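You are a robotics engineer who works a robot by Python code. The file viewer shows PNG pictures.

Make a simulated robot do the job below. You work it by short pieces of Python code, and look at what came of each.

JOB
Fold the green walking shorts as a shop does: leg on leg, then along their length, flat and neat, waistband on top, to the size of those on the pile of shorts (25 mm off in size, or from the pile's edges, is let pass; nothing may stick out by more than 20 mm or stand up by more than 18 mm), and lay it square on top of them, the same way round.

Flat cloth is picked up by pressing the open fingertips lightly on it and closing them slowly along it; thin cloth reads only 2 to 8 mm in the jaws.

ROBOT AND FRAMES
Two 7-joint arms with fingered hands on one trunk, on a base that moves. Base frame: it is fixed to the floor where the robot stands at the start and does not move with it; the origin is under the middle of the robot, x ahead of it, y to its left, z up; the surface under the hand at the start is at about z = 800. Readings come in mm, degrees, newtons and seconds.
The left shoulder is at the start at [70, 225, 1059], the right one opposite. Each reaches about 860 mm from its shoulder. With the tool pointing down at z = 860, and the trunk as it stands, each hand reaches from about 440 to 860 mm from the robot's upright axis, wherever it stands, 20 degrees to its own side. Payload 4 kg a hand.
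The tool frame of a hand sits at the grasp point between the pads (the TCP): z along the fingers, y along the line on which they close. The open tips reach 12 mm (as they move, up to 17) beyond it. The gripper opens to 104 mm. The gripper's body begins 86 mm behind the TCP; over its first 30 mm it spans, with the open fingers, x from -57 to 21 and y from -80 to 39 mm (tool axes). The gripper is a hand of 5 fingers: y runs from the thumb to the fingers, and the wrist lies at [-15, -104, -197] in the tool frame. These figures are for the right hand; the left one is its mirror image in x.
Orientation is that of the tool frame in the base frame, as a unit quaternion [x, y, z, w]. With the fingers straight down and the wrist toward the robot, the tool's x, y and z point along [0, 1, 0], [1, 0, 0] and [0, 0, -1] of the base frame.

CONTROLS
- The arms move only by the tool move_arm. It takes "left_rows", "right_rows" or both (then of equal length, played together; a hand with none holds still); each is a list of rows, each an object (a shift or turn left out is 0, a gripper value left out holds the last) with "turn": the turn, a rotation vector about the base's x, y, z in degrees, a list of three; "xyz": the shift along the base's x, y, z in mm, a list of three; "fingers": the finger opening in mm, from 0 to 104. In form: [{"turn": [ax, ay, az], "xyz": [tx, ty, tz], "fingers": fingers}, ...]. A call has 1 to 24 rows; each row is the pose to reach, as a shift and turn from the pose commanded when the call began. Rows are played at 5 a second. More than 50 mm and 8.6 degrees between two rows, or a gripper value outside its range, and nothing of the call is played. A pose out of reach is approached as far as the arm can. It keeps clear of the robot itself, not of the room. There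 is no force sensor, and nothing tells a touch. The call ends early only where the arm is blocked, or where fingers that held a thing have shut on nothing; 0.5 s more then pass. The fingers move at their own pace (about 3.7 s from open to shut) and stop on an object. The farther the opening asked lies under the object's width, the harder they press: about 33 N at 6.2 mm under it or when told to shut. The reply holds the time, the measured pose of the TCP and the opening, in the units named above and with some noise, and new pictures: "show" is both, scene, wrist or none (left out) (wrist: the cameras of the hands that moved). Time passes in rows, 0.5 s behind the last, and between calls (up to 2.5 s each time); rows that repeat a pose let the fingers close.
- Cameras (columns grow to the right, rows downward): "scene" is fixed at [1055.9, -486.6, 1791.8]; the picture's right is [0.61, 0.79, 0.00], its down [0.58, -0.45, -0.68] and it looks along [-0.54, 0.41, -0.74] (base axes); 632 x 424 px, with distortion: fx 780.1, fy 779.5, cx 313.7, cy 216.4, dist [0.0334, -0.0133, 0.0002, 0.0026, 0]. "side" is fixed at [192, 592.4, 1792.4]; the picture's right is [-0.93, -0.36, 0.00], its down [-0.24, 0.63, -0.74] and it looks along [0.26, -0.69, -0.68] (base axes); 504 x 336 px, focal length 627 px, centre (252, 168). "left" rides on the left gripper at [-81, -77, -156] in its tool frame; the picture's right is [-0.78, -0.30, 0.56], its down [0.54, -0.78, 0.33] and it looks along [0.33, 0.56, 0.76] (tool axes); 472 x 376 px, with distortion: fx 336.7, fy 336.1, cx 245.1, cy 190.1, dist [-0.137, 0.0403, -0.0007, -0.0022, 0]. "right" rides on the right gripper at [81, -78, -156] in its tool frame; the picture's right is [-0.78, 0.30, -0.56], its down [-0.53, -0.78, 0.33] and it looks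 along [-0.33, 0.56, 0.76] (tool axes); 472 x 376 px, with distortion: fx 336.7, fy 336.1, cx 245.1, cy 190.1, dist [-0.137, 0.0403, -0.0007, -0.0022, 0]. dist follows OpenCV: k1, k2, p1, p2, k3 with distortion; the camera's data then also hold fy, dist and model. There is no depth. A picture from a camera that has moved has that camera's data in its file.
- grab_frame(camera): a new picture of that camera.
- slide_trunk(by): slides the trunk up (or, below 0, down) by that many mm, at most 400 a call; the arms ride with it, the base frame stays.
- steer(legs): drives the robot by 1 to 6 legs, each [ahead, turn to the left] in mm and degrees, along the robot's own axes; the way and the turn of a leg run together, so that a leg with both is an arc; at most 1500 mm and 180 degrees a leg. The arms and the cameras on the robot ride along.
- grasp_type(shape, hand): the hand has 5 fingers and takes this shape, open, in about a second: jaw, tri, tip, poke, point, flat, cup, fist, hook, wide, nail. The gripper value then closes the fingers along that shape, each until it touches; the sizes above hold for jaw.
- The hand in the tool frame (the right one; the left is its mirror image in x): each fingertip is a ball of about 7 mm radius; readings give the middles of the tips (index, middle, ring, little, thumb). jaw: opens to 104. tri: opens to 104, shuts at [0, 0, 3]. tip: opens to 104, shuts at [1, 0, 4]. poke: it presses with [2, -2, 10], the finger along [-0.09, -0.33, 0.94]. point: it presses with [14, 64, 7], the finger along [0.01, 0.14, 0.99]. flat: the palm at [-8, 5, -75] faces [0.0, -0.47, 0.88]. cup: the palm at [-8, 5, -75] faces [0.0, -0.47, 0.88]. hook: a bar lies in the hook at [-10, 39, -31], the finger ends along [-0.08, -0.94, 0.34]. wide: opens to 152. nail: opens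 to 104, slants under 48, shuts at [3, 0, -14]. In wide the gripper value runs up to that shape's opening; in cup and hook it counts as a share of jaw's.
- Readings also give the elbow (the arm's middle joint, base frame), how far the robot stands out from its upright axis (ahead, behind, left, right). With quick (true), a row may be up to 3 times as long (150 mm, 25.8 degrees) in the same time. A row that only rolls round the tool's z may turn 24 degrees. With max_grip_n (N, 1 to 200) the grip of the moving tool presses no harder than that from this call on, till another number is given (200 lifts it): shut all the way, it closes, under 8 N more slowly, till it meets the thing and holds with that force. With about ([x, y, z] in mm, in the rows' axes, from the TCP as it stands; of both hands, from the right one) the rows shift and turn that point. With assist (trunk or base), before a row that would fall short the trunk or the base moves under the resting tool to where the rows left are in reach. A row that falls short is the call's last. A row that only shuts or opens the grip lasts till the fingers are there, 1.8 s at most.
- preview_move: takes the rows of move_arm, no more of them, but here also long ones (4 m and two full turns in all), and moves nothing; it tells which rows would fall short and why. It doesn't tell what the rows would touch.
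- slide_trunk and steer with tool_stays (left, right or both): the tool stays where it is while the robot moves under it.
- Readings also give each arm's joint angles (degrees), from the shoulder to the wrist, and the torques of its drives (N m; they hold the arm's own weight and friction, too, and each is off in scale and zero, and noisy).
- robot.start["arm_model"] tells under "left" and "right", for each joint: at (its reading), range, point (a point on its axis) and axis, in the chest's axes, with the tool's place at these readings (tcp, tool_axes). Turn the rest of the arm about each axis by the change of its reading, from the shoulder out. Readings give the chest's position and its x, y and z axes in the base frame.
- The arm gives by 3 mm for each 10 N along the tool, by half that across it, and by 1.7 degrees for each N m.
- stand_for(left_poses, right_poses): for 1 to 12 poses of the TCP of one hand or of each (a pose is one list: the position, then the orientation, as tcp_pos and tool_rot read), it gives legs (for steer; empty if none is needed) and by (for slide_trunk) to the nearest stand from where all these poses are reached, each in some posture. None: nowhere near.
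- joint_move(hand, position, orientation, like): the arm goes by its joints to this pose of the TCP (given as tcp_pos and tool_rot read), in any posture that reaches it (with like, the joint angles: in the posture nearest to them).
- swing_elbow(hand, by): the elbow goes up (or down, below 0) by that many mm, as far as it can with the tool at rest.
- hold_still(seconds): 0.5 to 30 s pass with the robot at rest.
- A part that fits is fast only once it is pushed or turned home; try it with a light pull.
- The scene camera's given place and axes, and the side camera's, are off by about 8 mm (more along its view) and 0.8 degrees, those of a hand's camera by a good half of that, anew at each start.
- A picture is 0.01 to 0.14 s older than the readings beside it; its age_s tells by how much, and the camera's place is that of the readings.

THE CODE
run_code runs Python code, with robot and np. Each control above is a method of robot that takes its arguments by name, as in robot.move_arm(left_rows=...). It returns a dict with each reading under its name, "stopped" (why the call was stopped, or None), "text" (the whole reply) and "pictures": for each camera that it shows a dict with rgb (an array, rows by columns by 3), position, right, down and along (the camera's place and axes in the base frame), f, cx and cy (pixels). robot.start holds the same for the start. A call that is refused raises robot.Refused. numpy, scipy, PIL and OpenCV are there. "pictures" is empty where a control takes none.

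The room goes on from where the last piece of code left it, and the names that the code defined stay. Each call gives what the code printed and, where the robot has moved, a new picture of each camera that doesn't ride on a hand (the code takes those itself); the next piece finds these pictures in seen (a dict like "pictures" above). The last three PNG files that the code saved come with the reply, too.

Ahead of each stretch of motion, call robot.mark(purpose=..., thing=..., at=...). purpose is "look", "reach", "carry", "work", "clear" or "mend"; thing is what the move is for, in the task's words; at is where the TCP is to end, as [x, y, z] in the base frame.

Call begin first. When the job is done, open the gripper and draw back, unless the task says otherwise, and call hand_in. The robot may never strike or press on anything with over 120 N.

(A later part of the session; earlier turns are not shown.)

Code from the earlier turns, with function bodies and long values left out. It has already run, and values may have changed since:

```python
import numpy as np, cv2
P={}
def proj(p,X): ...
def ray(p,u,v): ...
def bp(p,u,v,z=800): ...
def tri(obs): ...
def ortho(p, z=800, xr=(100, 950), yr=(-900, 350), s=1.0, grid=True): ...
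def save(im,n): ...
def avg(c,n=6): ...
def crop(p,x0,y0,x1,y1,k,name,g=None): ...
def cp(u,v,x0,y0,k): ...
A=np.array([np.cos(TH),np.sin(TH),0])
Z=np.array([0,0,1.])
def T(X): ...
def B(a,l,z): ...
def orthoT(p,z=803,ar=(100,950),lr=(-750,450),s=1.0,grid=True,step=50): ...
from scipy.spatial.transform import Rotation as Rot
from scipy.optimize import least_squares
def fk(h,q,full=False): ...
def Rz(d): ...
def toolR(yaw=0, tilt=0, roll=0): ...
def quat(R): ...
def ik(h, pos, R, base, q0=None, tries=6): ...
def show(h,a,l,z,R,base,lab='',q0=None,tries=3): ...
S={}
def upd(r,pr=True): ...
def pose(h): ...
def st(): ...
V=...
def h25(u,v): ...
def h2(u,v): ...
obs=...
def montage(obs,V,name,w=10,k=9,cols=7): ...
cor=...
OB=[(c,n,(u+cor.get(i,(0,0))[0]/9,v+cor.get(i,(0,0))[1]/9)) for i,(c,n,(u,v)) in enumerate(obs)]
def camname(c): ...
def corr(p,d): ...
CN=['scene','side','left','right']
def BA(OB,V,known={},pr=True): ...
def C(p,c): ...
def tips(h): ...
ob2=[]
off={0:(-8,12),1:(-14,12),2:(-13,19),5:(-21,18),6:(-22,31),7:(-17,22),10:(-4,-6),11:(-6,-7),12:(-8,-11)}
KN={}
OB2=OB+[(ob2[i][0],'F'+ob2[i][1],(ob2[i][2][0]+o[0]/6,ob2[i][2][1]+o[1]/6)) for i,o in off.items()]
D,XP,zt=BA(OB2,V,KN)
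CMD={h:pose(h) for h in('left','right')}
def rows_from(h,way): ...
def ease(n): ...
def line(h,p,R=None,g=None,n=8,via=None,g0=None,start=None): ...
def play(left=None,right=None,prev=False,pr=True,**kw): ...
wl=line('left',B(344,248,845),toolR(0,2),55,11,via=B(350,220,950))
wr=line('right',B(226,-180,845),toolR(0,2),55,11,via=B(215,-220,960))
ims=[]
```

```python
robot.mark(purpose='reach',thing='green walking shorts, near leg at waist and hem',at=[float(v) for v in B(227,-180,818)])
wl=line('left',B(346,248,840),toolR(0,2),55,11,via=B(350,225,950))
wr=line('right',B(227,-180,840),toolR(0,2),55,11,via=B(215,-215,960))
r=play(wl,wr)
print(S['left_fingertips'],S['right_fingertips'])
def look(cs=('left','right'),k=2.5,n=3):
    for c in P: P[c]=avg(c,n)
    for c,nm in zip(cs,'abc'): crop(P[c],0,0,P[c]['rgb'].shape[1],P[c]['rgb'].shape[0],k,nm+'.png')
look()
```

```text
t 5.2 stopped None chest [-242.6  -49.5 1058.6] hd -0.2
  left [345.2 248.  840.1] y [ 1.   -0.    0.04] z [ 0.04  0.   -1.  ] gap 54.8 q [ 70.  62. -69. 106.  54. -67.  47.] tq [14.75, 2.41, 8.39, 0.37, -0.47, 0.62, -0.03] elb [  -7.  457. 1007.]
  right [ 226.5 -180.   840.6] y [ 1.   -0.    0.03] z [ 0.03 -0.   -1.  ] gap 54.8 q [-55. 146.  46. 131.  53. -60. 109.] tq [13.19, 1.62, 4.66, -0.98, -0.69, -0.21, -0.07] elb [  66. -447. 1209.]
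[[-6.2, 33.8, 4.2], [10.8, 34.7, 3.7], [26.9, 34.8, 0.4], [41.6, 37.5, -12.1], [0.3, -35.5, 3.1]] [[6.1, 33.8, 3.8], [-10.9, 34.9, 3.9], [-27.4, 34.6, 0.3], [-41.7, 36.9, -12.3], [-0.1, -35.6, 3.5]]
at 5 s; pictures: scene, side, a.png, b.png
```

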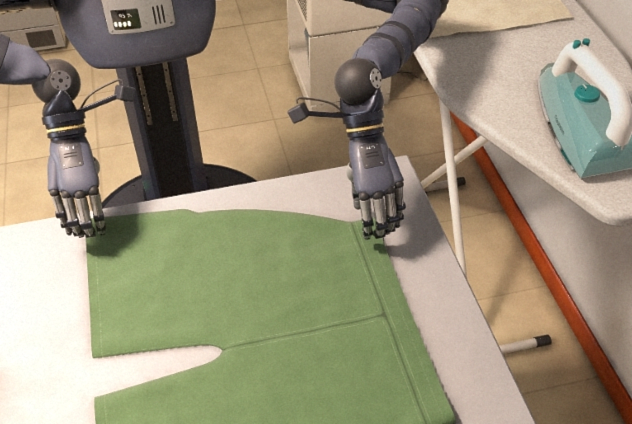

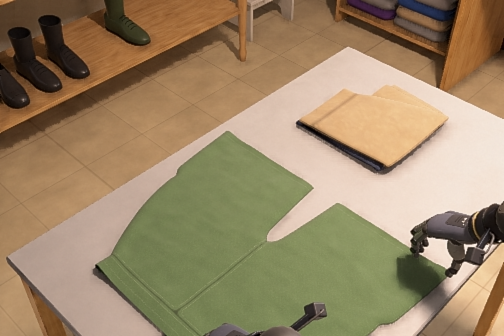

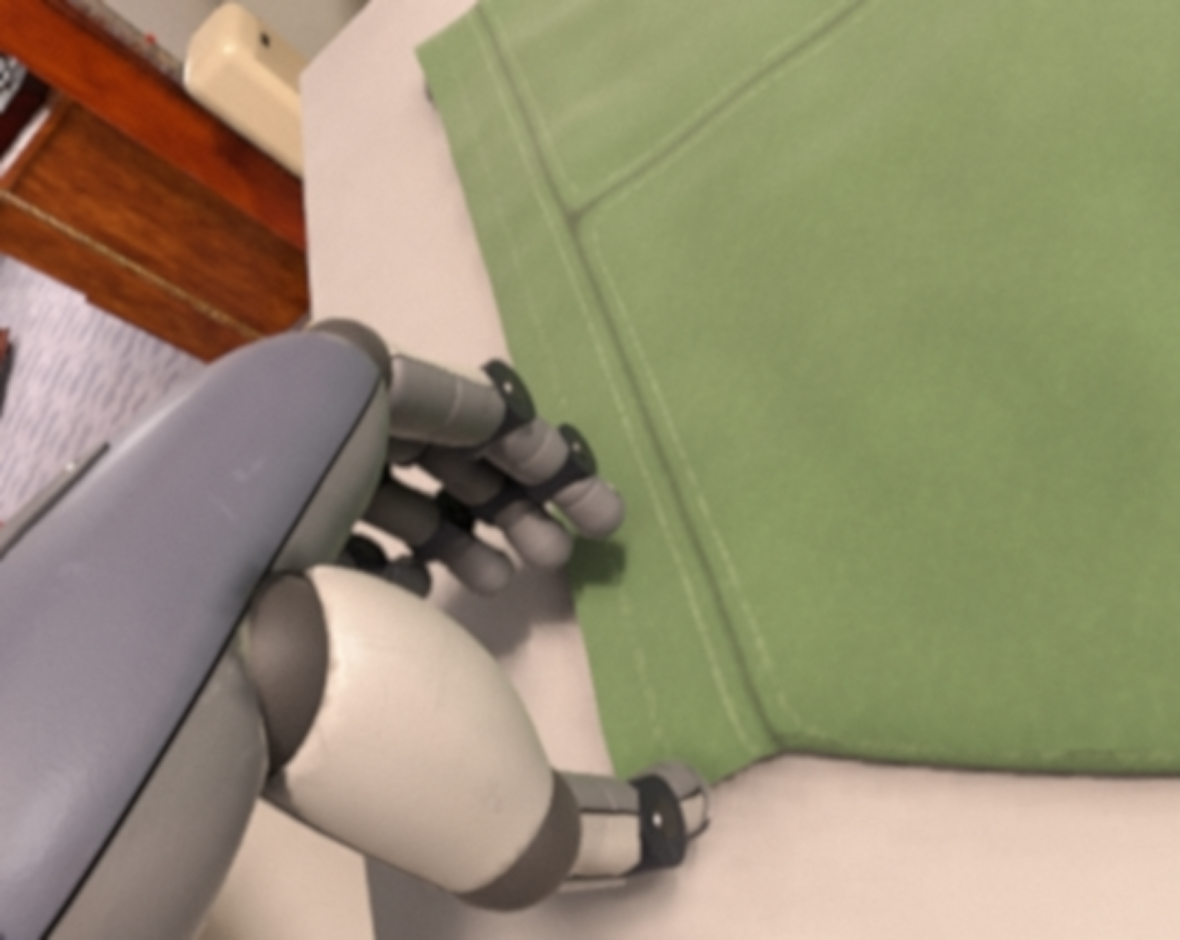

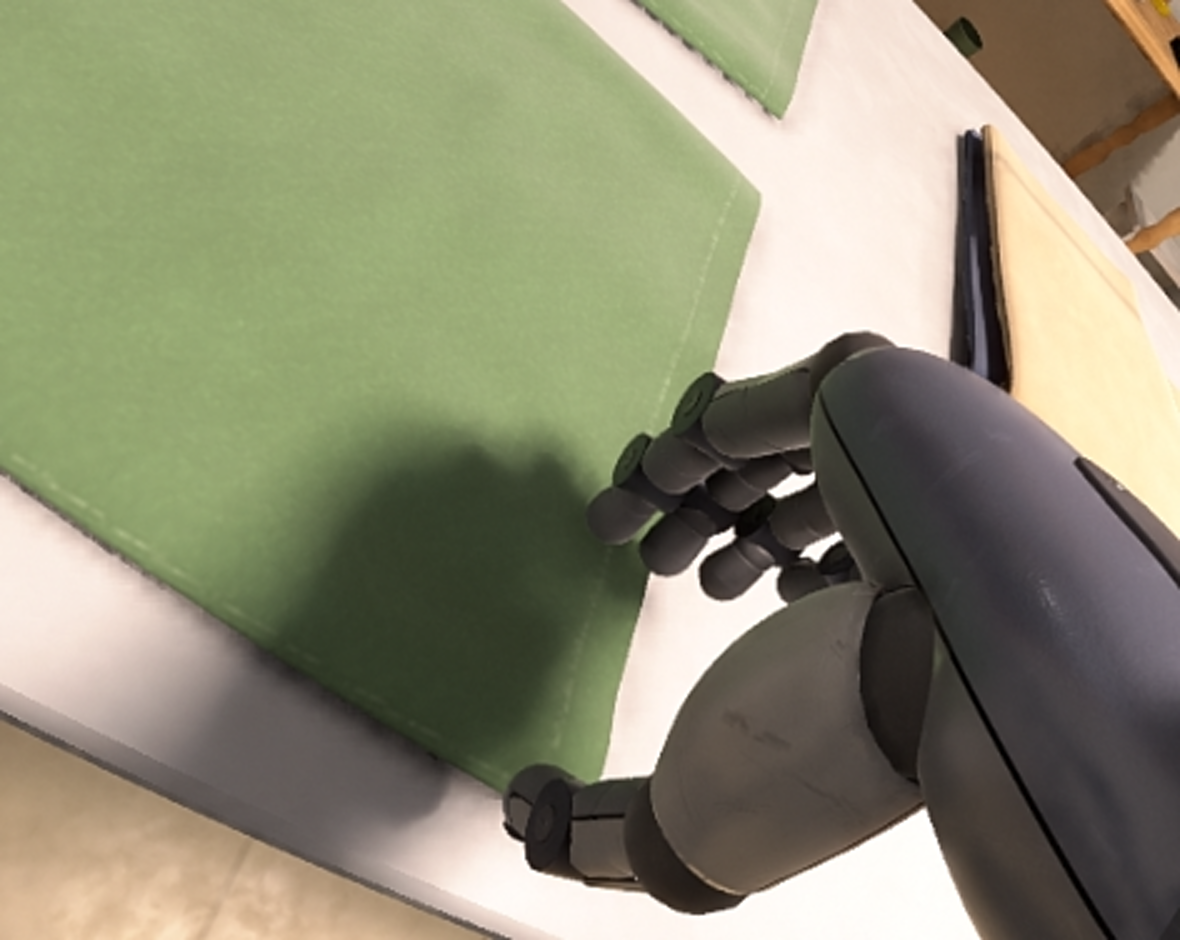

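```python
def basepose(): return (*T(S['chest position'])[:2],np.degrees(np.arctan2(S['chest axes'][0][1],S['chest axes'][0][0]))+23,S['chest position'][2])
def fkT(h,q,b=None):
    b=b or basepose(); t,R=fk(h,q); return T(Rz(-23+b[2])@t+B(b[0],b[1],b[3]))
qa=np.array(S['right_joint angles'])
qb=show('right',227,-180,840,toolR(0,2),basepose(),'alt',q0=[84,43,-94,129,44,-85,89],tries=1)
qc=show('right',227,-180,840,toolR(0,2),basepose(),'alt',q0=[120,35,-130,131,53,-60,109],tries=1)
for q in (qb,qc):
    print([np.round(fkT('right',qa+(q-qa)*s)).tolist() for s in np.linspace(0,1,9)])
for b in [(62,-18,12,1059),(90,20,20,1059),(90,20,20,1000),(90,60,25,1000)]:
    show('right',800,-180,820,toolR(0,0),b,'rel',q0=qa,tries=1)
w=line('right',B(470,-180,1040),toolR(0,0),None,10)
play(right=w,prev=True)
```

```text
alt right (227, -180, 840) err 0.0 margin 13 [ 89.  47. -95. 131.  47. -84.  88.] elbow [  67. -501. 1055.]
alt right (227, -180, 840) err 0.0 margin 13 [  99.   45. -105.  131.   49.  -79.   93.] elbow [  69. -497. 1091.]
[[226.0, -179.0, 841.0], [258.0, -330.0, 891.0], [238.0, -440.0, 913.0], [207.0, -489.0, 893.0], [196.0, -473.0, 852.0], [207.0, -406.0, 821.0], [222.0, -315.0, 813.0], [228.0, -231.0, 824.0], [227.0, -180.0, 840.0]]
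[[226.0, -179.0, 841.0], [258.0, -335.0, 893.0], [236.0, -445.0, 913.0], [206.0, -488.0, 889.0], [199.0, -462.0, 848.0], [212.0, -385.0, 820.0], [225.0, -291.0, 817.0], [227.0, -213.0, 827.0], [227.0, -180.0, 840.0]]
rel right (800, -180, 820) err 0.0 margin 0 [-66. 144.  39.  79.  82. -37.  64.] elbow [ 466. -351. 1156.]
rel right (800, -180, 820) err 0.0 margin 16 [-50. 127.  24.  94.  72. -36.  70.] elbow [ 480. -354. 1174.]
rel right (800, -180, 820) err 0.0 margin 22 [-44. 125.  27.  94.  80. -43.  61.] elbow [ 462. -367. 1128.]
rel right (800, -180, 820) err 0.0 margin 35 [-28. 112.  14.  97.  78. -46.  53.] elbow [ 446. -359. 1102.]
right hand would fall short: row 7, 8, 9, 10 (row 7: joint 1, 2 at its end (1 is at the shoulder); short by 20.0 mm and 0.0 degrees; another posture of the arm reaches the last pose; with assist the robot looks for a place from which the rows are in reach)
right fingertips at the last pose, as now bent (base frame): [[395.0, -357.0, 1036.0], [390.0, -373.0, 1036.0], [383.0, -388.0, 1040.0], [379.0, -402.0, 1052.0], [329.0, -335.0, 1037.0]]
at 5 s; pictures: scene, side
```

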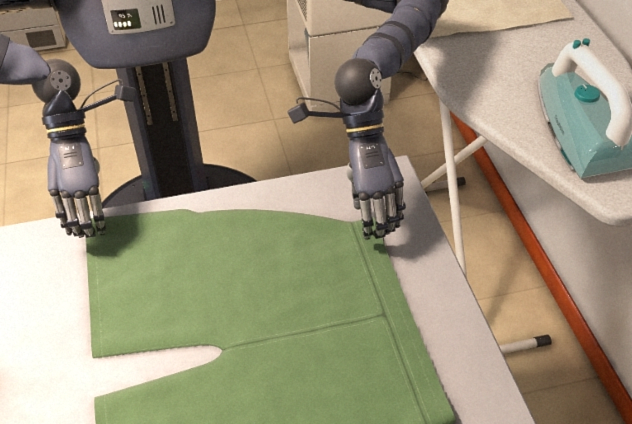

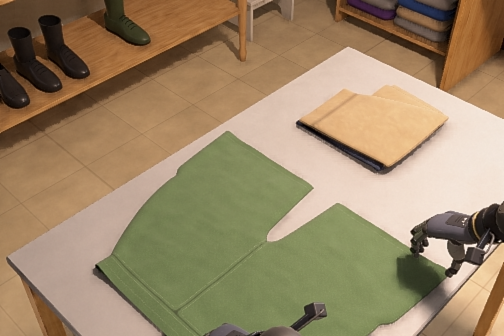

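```python
qm=show('right',230,-400,930,toolR(0,2),basepose(),'mid',q0=qa,tries=1)
qe=show('right',227,-180,870,toolR(0,2),basepose(),'end',q0=[84,43,-94,129,44,-85,89],tries=1)
print([np.round(fkT('right',qm+(qe-qm)*s)).tolist() for s in np.linspace(0,1,9)])
robot.mark(purpose='mend',thing='right arm posture, to reach across the shorts',at=[float(v) for v in B(227,-180,870)])
play(right=line('right',B(230,-400,930),None,None,7,via=B(227,-260,920)))
try:
    r=upd(robot.joint_move(hand='right',position=[float(v) for v in B(227,-180,870)],orientation=[float(v) for v in quat(toolR(0,2))],like=[float(v) for v in qe]))
    CMD['right']=(B(227,-180,870),toolR(0,2))
except robot.Refused as e: print('refused',e)
```

```text
mid right (230, -400, 930) err 0.0 margin 19 [-11. 107.  15. 125.  77. -54.  49.] elbow [-137. -589. 1155.]
end right (227, -180, 870) err 0.0 margin 13 [ 96.  46. -96. 131.  53. -84.  88.] elbow [  66. -501. 1083.]
[[230.0, -400.0, 930.0], [217.0, -418.0, 909.0], [212.0, -407.0, 885.0], [214.0, -373.0, 865.0], [219.0, -325.0, 854.0], [223.0, -272.0, 852.0], [224.0, -225.0, 855.0], [224.0, -193.0, 861.0], [227.0, -180.0, 870.0]]
t 7.2 stopped None chest [-242.5  -49.1 1057.9] hd -0.2
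  left [345.4 248.3 840.2] y [ 1.   -0.    0.04] z [ 0.04  0.   -1.  ] gap 54.8 q [ 70.  62. -69. 106.  54. -67.  47.] tq [14.4, 2.35, 8.14, 0.76, -0.56, 0.62, 0.02] elb [  -7.  457. 1006.]
  right [ 229.2 -399.9  930.3] y [1.   0.   0.03] z [ 0.03 -0.   -1.  ] gap 54.8 q [-19. 101.  26. 125.  76. -61.  47.] tq [7.86, 12.77, 6.26, -1.45, -0.59, 0.58, 0.05] elb [-134. -597. 1122.]
t 11.5 stopped None chest [-242.8  -49.5 1053.7] hd -0.2
  left [345.4 247.8 841.1] y [ 1.   -0.    0.04] z [ 0.04  0.   -1.  ] gap 54.8 q [ 71.  62. -69. 106.  55. -68.  46.] tq [13.79, 3.05, 7.91, 0.43, -0.64, 0.75, 0.06] elb [  -7.  457. 1004.]
  right [ 226.9 -180.   869.9] y [1.   0.   0.04] z [ 0.04 -0.   -1.  ] gap 54.8 q [ 94.  47. -93. 132.  54. -85.  87.] tq [12.76, -0.15, 5.26, -0.27, -0.91, 0.13, -0.02] elb [  66. -502. 1071.]
at 12 s; pictures: scene, side
```

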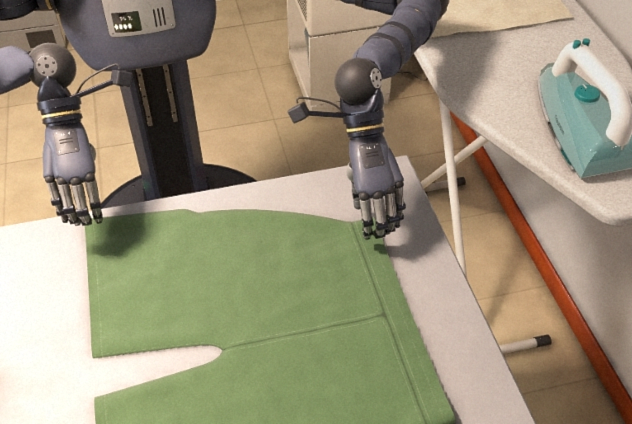

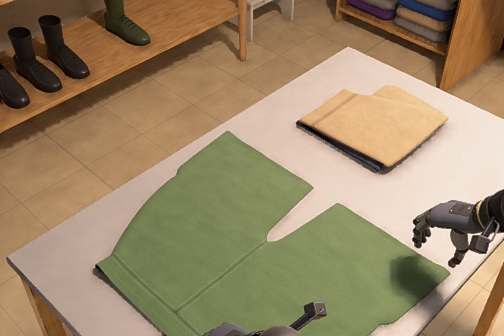

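```python
V['left2']=P['left']; V['right2']=P['right']
new=[('left2','G8',h25(575,216)),('left2','G6',h25(415,49)),('left2','T2',h25(301,75)),('left2','G9',h25(783,752)),('scene','G9',cp(877,125,60,180,3)),('right2','G2',h25(761,194)),('right2','G4',h25(782,119)),('right2','Pwl',h25(990,125))]
montage(new,V,'a.png',cols=4)
D,XP,zt=BA(OB2+new,V,KN)
for c,cc,pts in [('left2','left',[(617,775),(783,752),(720,780),(1170,770),(570,570)]),('right2','right',[(5,475),(270,655),(495,788),(600,778),(645,580)])]:
    print(c,[np.round(T(bp(C(V[c],cc),*h25(*q),zt+3)),1) for q in pts])
```

```text
table z 800.6 +- 1.4 cost 21.8
scene [ 6.24 -3.2  -1.02 -0.36 -0.98 -0.14]
side [-0.36  0.94 -0.16  0.17  0.2   0.07]
left [ 1.33 -0.14  5.25  0.06 -0.07 -0.16]
right [ 3.19 -4.12  0.68 -0.23  0.19  0.39]
G1 [ 197.5 -208.7  804. ]
G2 [ 480.3 -209.8  803.1]
G3 [515.3 -21.  803.4]
G4 [ 547.  -209.9  803.4]
G5 [ 832.1 -212.9  804.2]
G6 [711.7 267.4 816.3]
G7 [315.5 273.1 803.6]
G8 [516.6 228.3 808.8]
G9 [317.  233.9 803.6]
Pdn [ 469.9 -350.4  810.6]
Ph1 [ 656.1 -642.5  817. ]
Ph2 [ 637.8 -657.   818.3]
Pnl [ 455.6 -361.4  828.7]
Pwl [ 718.9 -357.9  822.7]
Pwr [ 721.4 -541.9  824.3]
T1 [179.9 377.9 800.6]
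T2 [868.9 374.5 800.5]
T3 [ 863.3 -750.3  800.6]
[('side0', 'G3', array([ 1.5, -0.5])), ('side0', 'G5', array([-1.4,  2.7])), ('left2', 'G8', array([-0.3,  1.7])), ('left2', 'G6', array([ 1.9, -0.5]))]
left2 [array([330.6, 278.2, 803.6]), array([317. , 233.8, 803.6]), array([317.7, 251.3, 803.6]), array([279.6, 163.8, 803.6]), array([392.4, 274.2, 803.6])]
right2 [array([208.9, -56.6, 803.6]), array([ 202.4, -122.3,  803.6]), array([ 198.2, -184.6,  803.6]), array([ 212.2, -212.1,  803.6]), array([ 272.3, -207.8,  803.6])]
at 12 s; pictures: a.png
```

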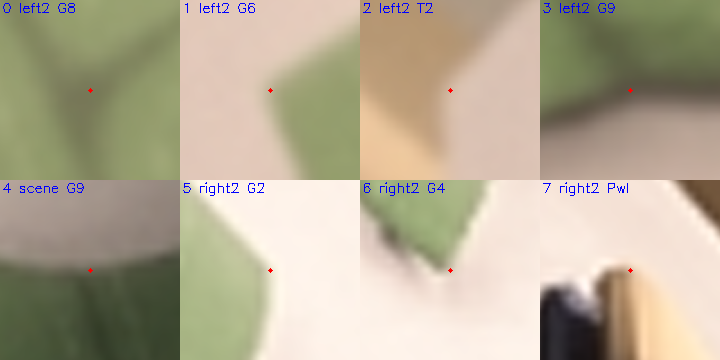

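```python
robot.mark(purpose='reach',thing='green walking shorts, near leg at waist and hem',at=[float(v) for v in B(233,-180,813)])
r=play(line('left',B(351,250,820),toolR(0,1),None,4),line('right',B(233,-182,820),toolR(0,1),None,4))
print(S['left_fingertips'],S['right_fingertips'])
r=play(line('left',B(351,250,813),None,None,3),line('right',B(233,-182,813),None,None,3))
print(S['left_fingertips'],S['right_fingertips'])
look()
```

```text
t 12.9 stopped None chest [-242.6  -49.3 1053.8] hd -0.2
  left [350.1 249.6 820.6] y [ 1.   -0.    0.02] z [ 0.02 -0.   -1.  ] gap 54.8 q [ 69.  61. -70. 104.  55. -66.  46.] tq [14.44, 3.26, 8.22, 1.0, -0.57, 0.61, 0.03] elb [ -4. 455. 997.]
  right [ 232.6 -182.   820. ] y [1.   0.   0.02] z [ 0.02  0.   -1.  ] gap 54.8 q [ 88.  47. -96. 129.  46. -82.  87.] tq [13.78, 0.85, 6.0, 0.99, -0.87, 0.03, 0.02] elb [  67. -502. 1044.]
[[-6.2, 33.8, 4.2], [10.8, 34.7, 3.7], [26.9, 34.8, 0.4], [41.6, 37.5, -12.1], [0.3, -35.5, 3.1]] [[6.1, 33.8, 3.8], [-10.9, 34.9, 3.9], [-27.4, 34.6, 0.3], [-41.7, 36.9, -12.3], [-0.1, -35.6, 3.5]]
t 13.9 stopped None chest [-242.7  -49.4 1053.8] hd -0.2
  left [350.6 249.8 813.9] y [ 1.   -0.    0.02] z [ 0.02 -0.   -1.  ] gap 54.8 q [ 68.  61. -70. 104.  54. -65.  46.] tq [13.17, 2.92, 7.53, 0.56, -0.5, 0.56, 0.04] elb [ -4. 455. 995.]
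  right [ 232.9 -182.2  813.3] y [1.   0.   0.02] z [ 0.02  0.   -1.  ] gap 54.8 q [ 87.  47. -96. 129.  45. -81.  88.] tq [12.57, 0.49, 5.01, 0.83, -0.78, 0.06, 0.01] elb [  67. -502. 1040.]
[[-6.2, 33.8, 4.2], [10.8, 34.7, 3.7], [26.9, 34.8, 0.4], [41.6, 37.5, -12.1], [0.3, -35.5, 3.1]] [[6.1, 33.8, 3.8], [-10.9, 34.9, 3.9], [-27.4, 34.6, 0.3], [-41.7, 36.9, -12.3], [-0.1, -35.6, 3.5]]
at 14 s; pictures: scene, side, a.png, b.png
```

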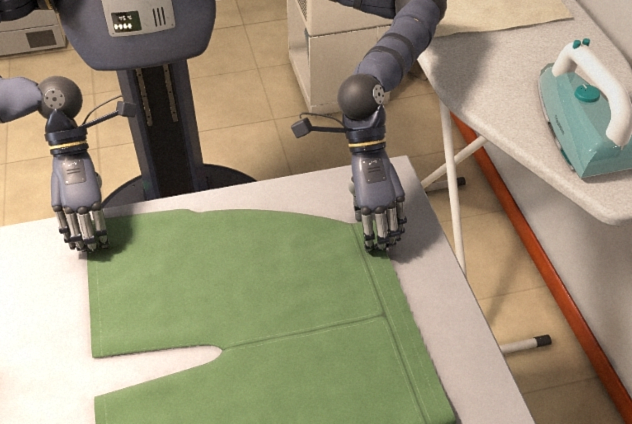

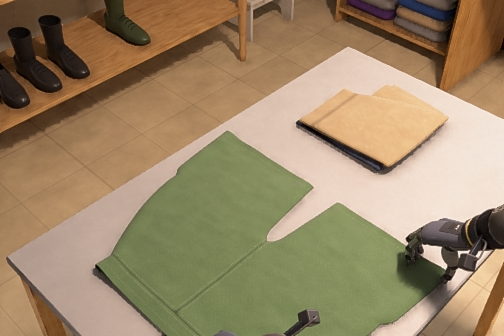

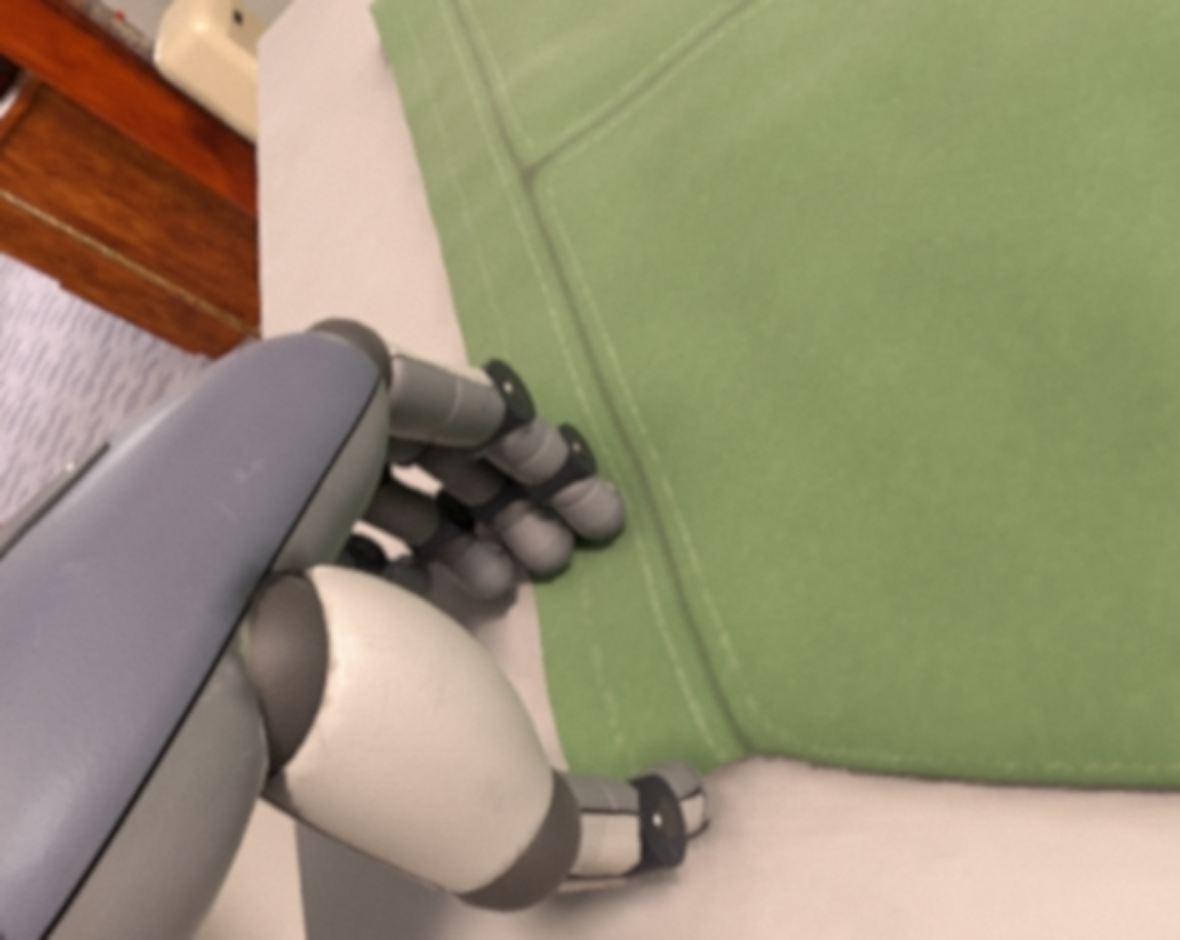

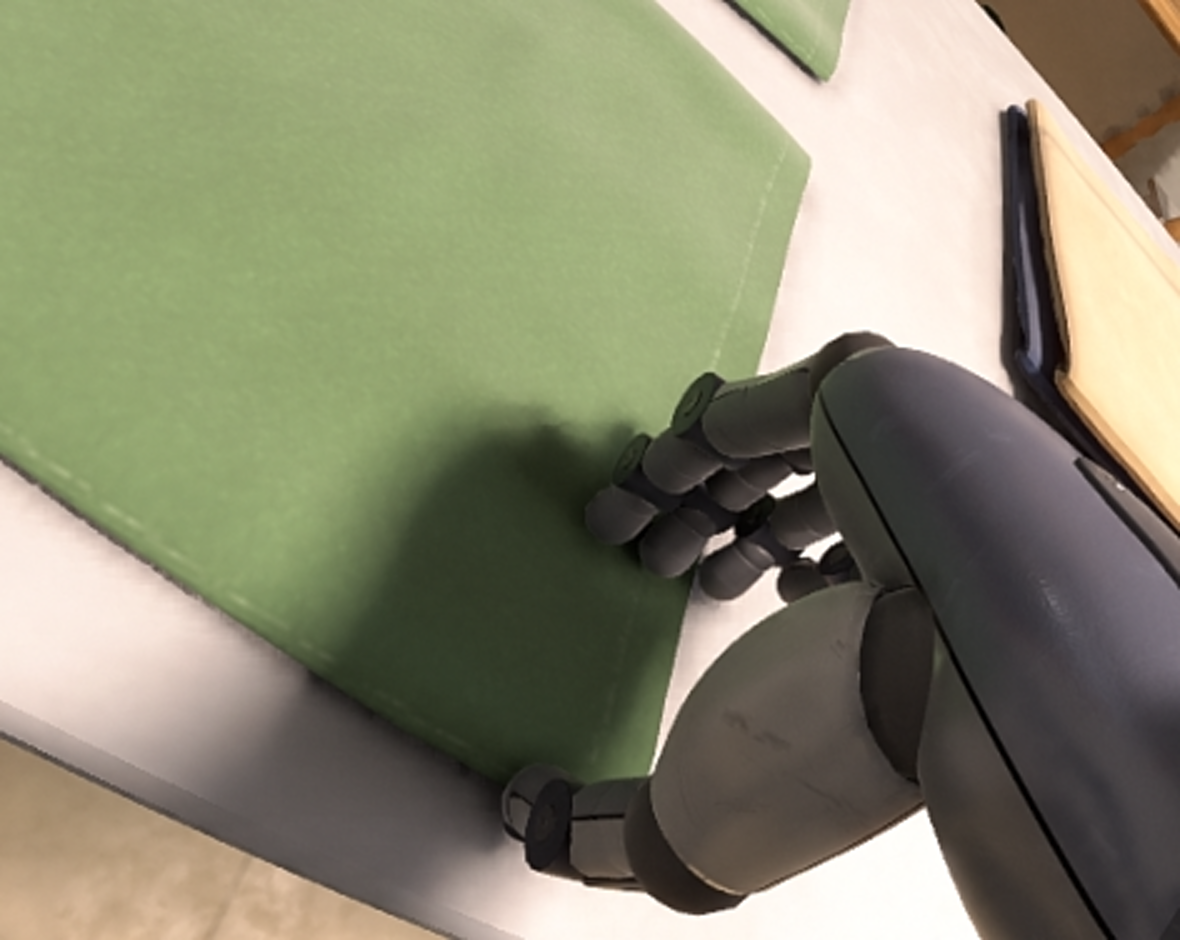

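```python
robot.mark(purpose='work',thing='green walking shorts, pinch near leg',at=[float(v) for v in B(247,-182,812)])
def pinch(h,shift,dz,g0,n=12):
    p,R=CMD[h]; w=[]
    for i in range(1,n+1):
        s=i/n; w.append((p+shift*s+Z*dz*min(1,i/2),R,g0*(1-s)))
    return w+[w[-1]]*2
r=play(pinch('left',14*A,-1,55),pinch('right',14*A,-1,55))
print(S['left_fingertips'],S['right_fingertips'])
look()
```

```text
t 17.1 stopped None chest [-243.2  -49.5 1050.3] hd -0.2
  left [363.7 249.5 814.4] y [ 1.   -0.    0.02] z [ 0.02 -0.   -1.  ] gap 0.0 q [ 69.  59. -70. 101.  55. -65.  44.] tq [13.09, 2.79, 6.95, 0.27, -0.55, 0.58, 0.0] elb [  5. 448. 991.]
  right [ 246.8 -182.1  813.1] y [1.   0.   0.02] z [ 0.02  0.   -1.  ] gap 5.2 q [ 89.  46. -98. 126.  46. -79.  86.] tq [12.3, 0.64, 5.33, 0.61, -0.65, -0.12, -0.04] elb [  69. -499. 1043.]
[[-7.3, 3.9, 5.0], [11.5, 1.0, 4.0], [26.3, 0.2, 1.1], [43.2, 1.1, -12.3], [0.8, -1.7, 3.7]] [[8.1, 14.0, 4.0], [-12.0, 5.4, 1.5], [-26.8, 6.7, 0.8], [-42.1, 8.8, -10.9], [3.0, 7.8, -3.4]]
at 18 s; pictures: scene, side, a.png, b.png
```

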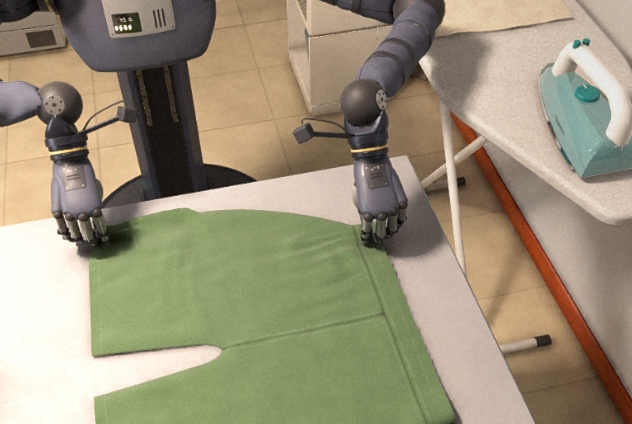

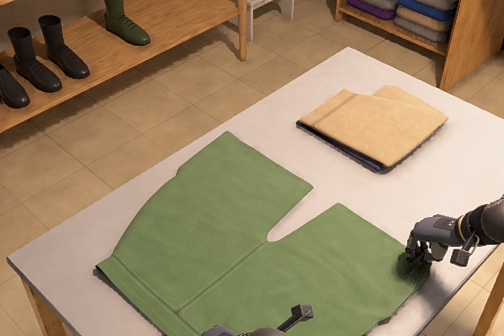

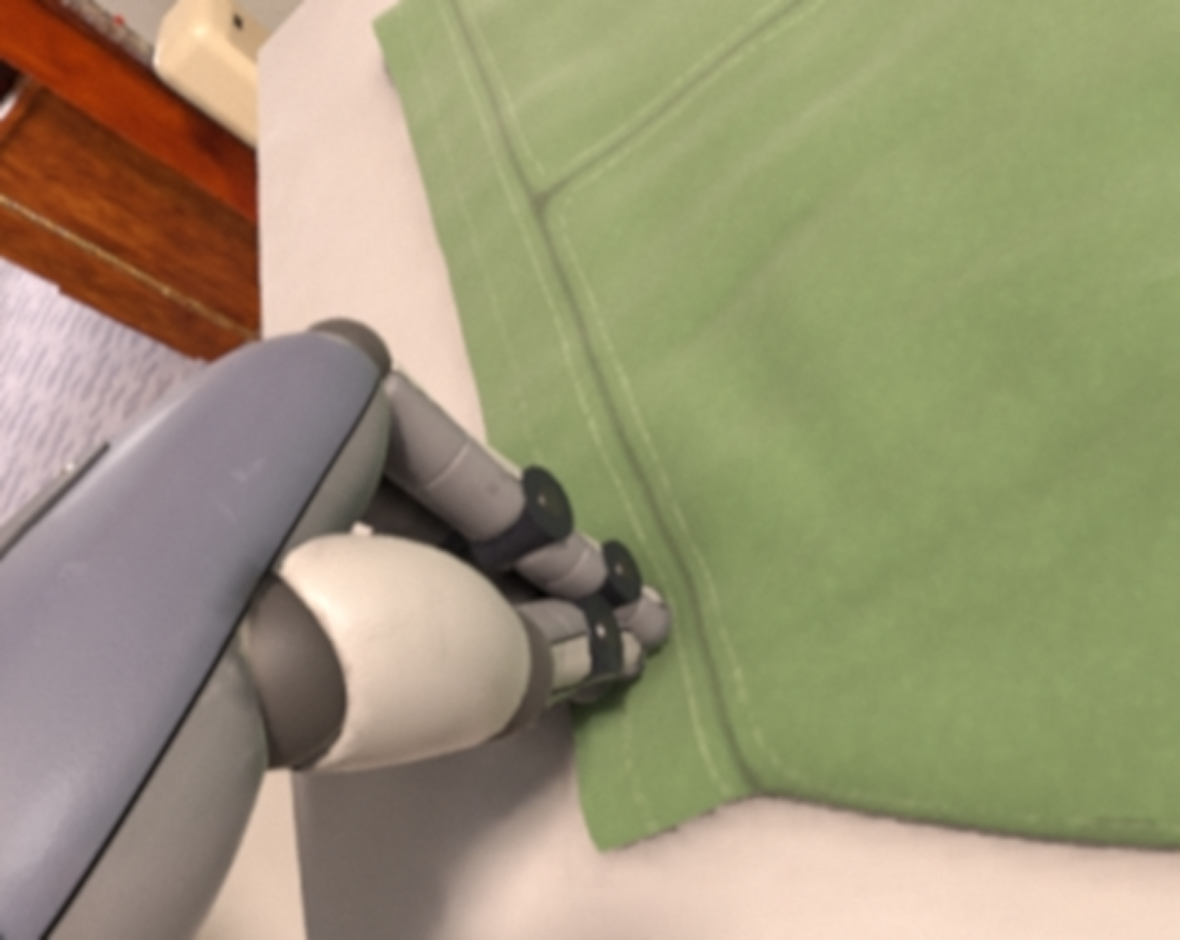

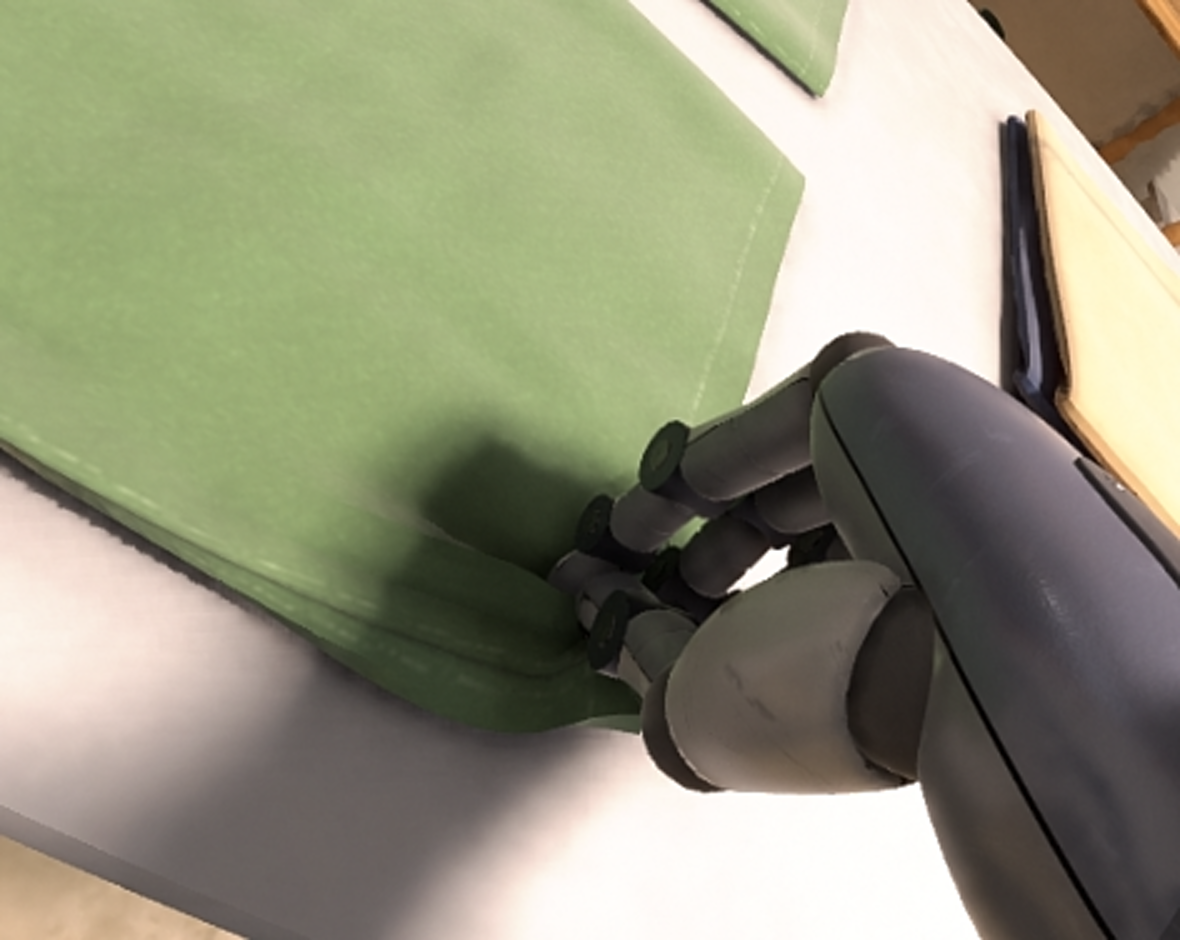

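```python
def gam(p,x0,y0,x1,y1,k,name,g=0.55):
    im=cv2.resize(p['rgb'][y0:y1,x0:x1],None,fx=k,fy=k,interpolation=cv2.INTER_CUBIC)
    save((255*(im/255.)**g).astype(np.uint8),name)
P['right']=avg('right',8)
gam(P['right'],120,170,320,330,6,'a.png',0.45)
gam(P['side'],370,215,470,315,9,'b.png',0.6)
gam(P['scene'],50,190,410,300,3.5,'c.png',0.7)
```

```text
at 18 s; pictures: a.png, b.png, c.png
```

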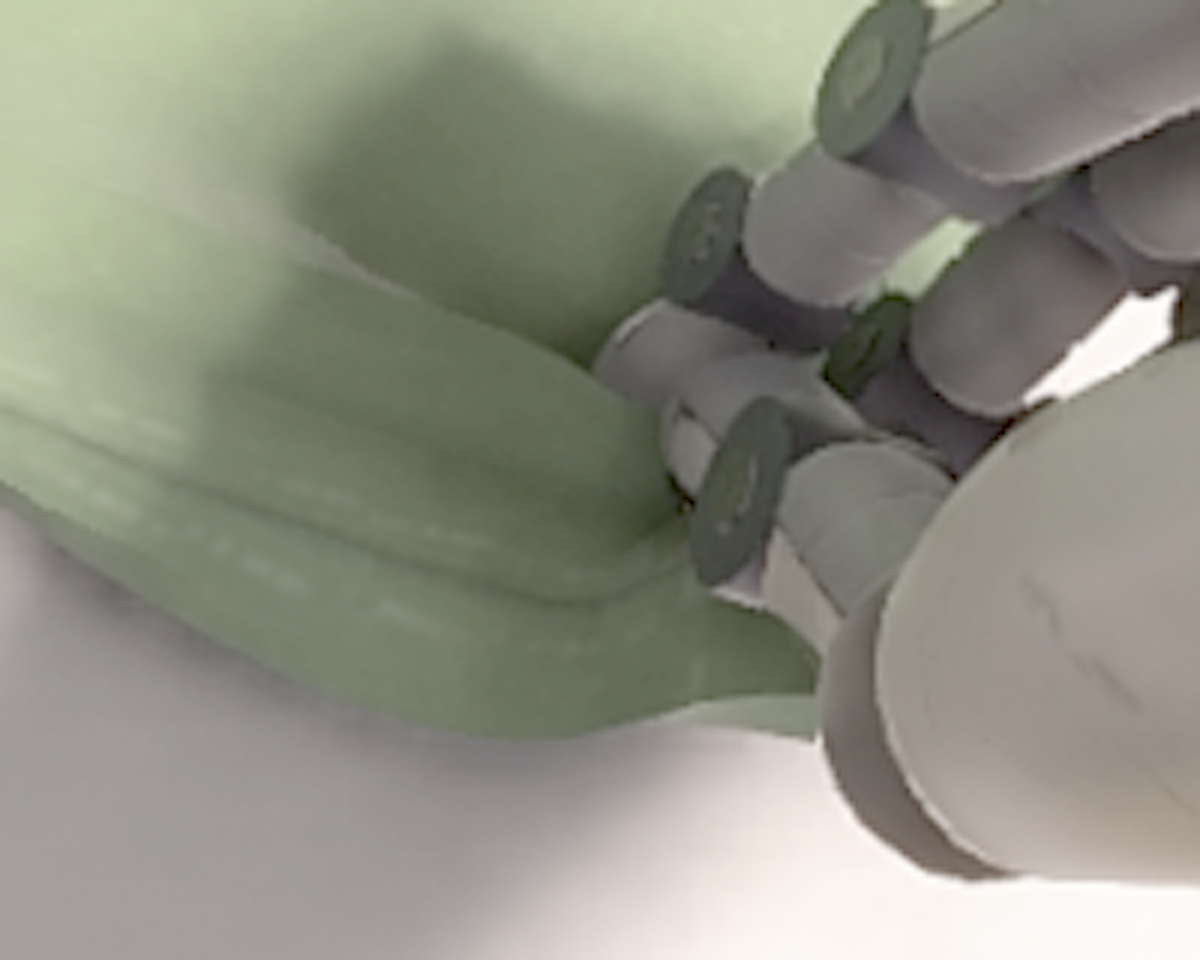

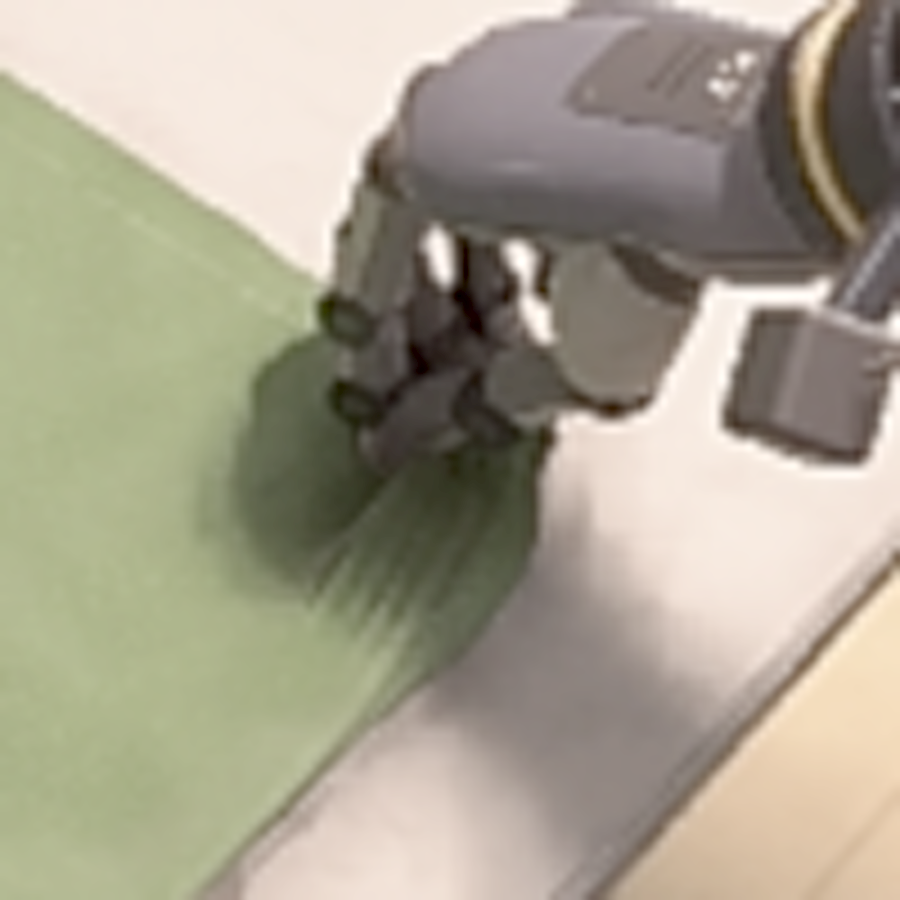

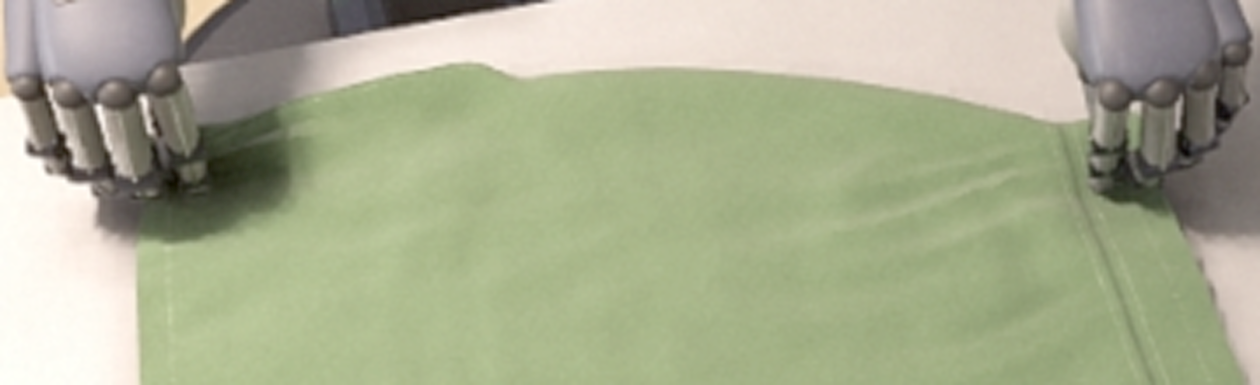

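```python
print([np.round(T(bp(C(P['left'],'left'),*h25(*q),804)),1) for q in [(605,851),(760,793),(680,822)]])
robot.mark(purpose='mend',thing='green walking shorts, pinch waist corner again',at=[float(v) for v in B(343,250,812)])
p,R=CMD['left']; R2=toolR(0,3.5)
w=[(p+Z*7,R,0),(p+Z*12,R,10)]
w+=line('left',B(343,250,822),R2,55,9,start=(p+Z*12,R),g0=10)
w+=[(B(343,250,818),R2,55),(B(343,250,814),R2,55),(B(343,250,812),R2,55)]
r=play(left=w)
print(S['left_fingertips'])
look(('left',))
```

```text
[array([326.3, 272.4, 804. ]), array([323.4, 233.8, 804. ]), array([325.1, 252.8, 804. ])]
t 20.9 stopped None chest [-243.   -49.5 1054.2] hd -0.2
  left [342.1 249.6 814. ] y [ 1.   -0.    0.06] z [ 0.06 -0.   -1.  ] gap 53.6 q [ 67.  63. -70. 107.  51. -64.  49.] tq [12.66, 3.85, 7.5, 1.08, -0.42, 0.52, 0.01] elb [-15. 460. 995.]
  right [ 247.3 -182.4  813.4] y [1.   0.   0.02] z [ 0.02  0.   -1.  ] gap 3.0 q [ 88.  46. -98. 126.  46. -79.  87.] tq [12.3, 0.12, 4.95, 0.85, -0.46, 0.11, -0.01] elb [  69. -499. 1045.]
[[-6.3, 34.1, 4.4], [10.7, 35.5, 3.7], [28.0, 35.7, 0.1], [43.0, 36.9, -12.2], [0.1, -35.2, 3.2]]
at 21 s; pictures: scene, side, a.png
```

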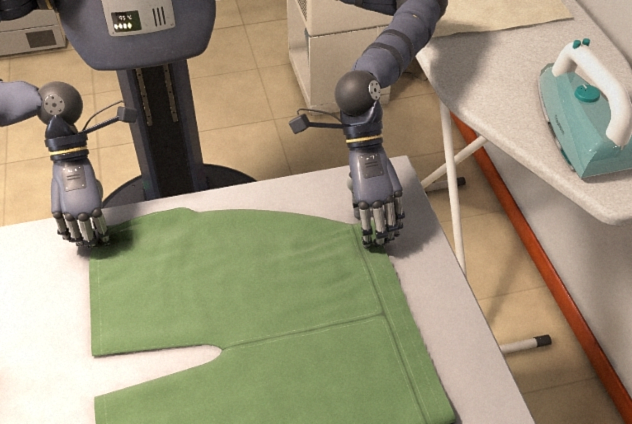

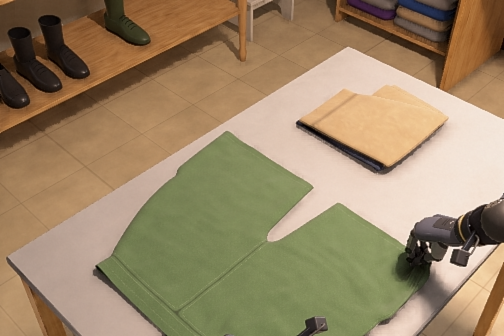

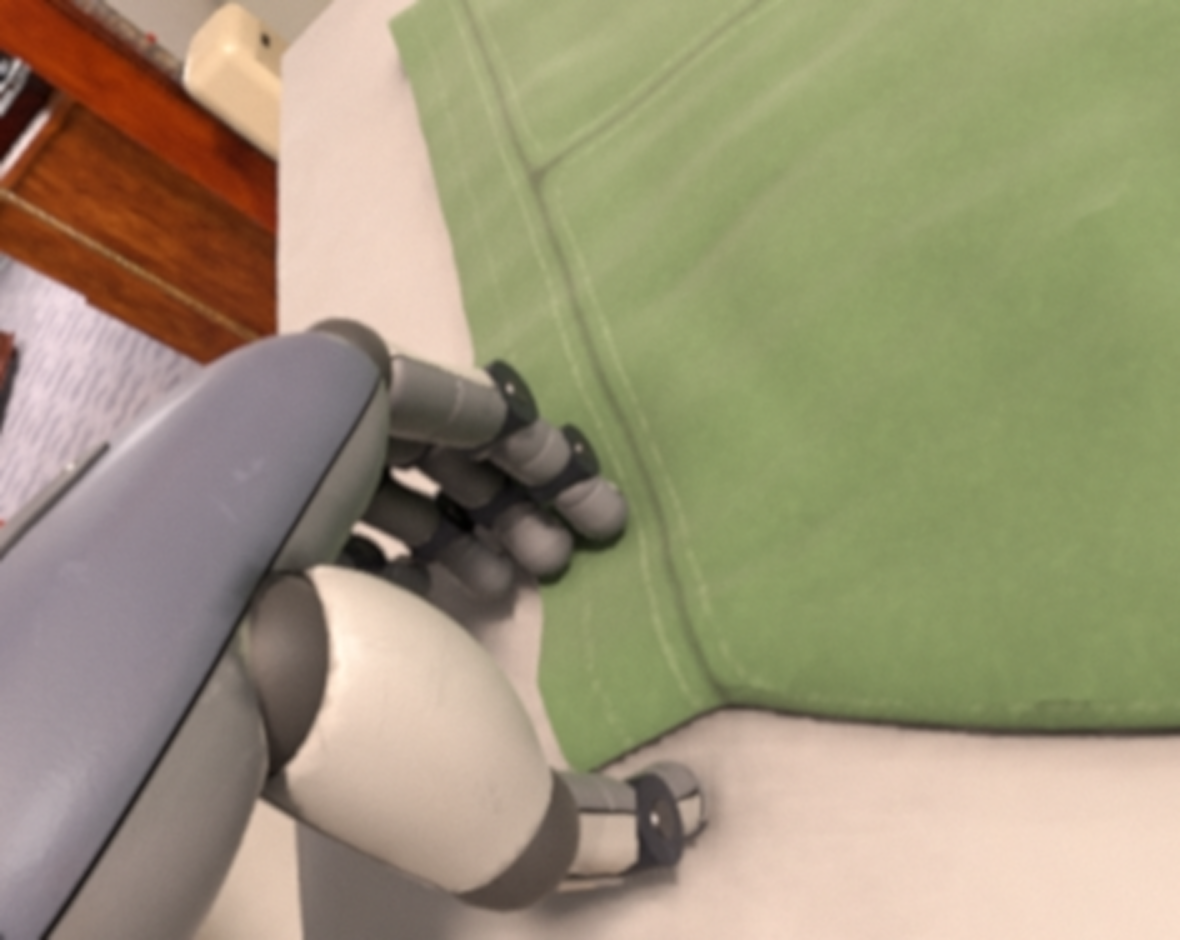

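```python
robot.mark(purpose='work',thing='green walking shorts, pinch waist corner',at=[float(v) for v in B(363,250,811)])
r=play(left=pinch('left',20*A,-1.5,55))
print(S['left_fingertips'],S['right_fingertips'])
look(('left',)); gam(P['left'],150,170,350,330,6,'b.png',0.7)
```

```text
t 24.0 stopped None chest [-243.3  -49.7 1054.2] hd -0.2
  left [361.9 248.7 813. ] y [ 1.   -0.01  0.07] z [ 0.07  0.   -1.  ] gap 7.0 q [ 67.  60. -70. 103.  51. -63.  47.] tq [12.62, 4.09, 6.57, -0.27, -0.53, 0.02, -0.1] elb [ -3. 452. 991.]
  right [ 247.1 -182.2  813.4] y [1.   0.   0.02] z [ 0.02  0.   -1.  ] gap 3.0 q [ 88.  46. -98. 126.  46. -79.  87.] tq [12.52, 0.78, 4.89, 0.73, -0.44, 0.01, -0.04] elb [  69. -499. 1045.]
[[-4.6, 12.6, 3.7], [11.1, 8.8, 2.1], [28.0, 6.8, -0.4], [43.0, 9.6, -11.9], [0.3, 3.1, -1.6]] [[8.1, 12.6, 4.3], [-10.8, 6.4, 1.7], [-26.9, 5.8, -0.2], [-42.1, 7.5, -11.6], [3.4, 9.5, -3.7]]
at 24 s; pictures: scene, side, a.png, b.png
```

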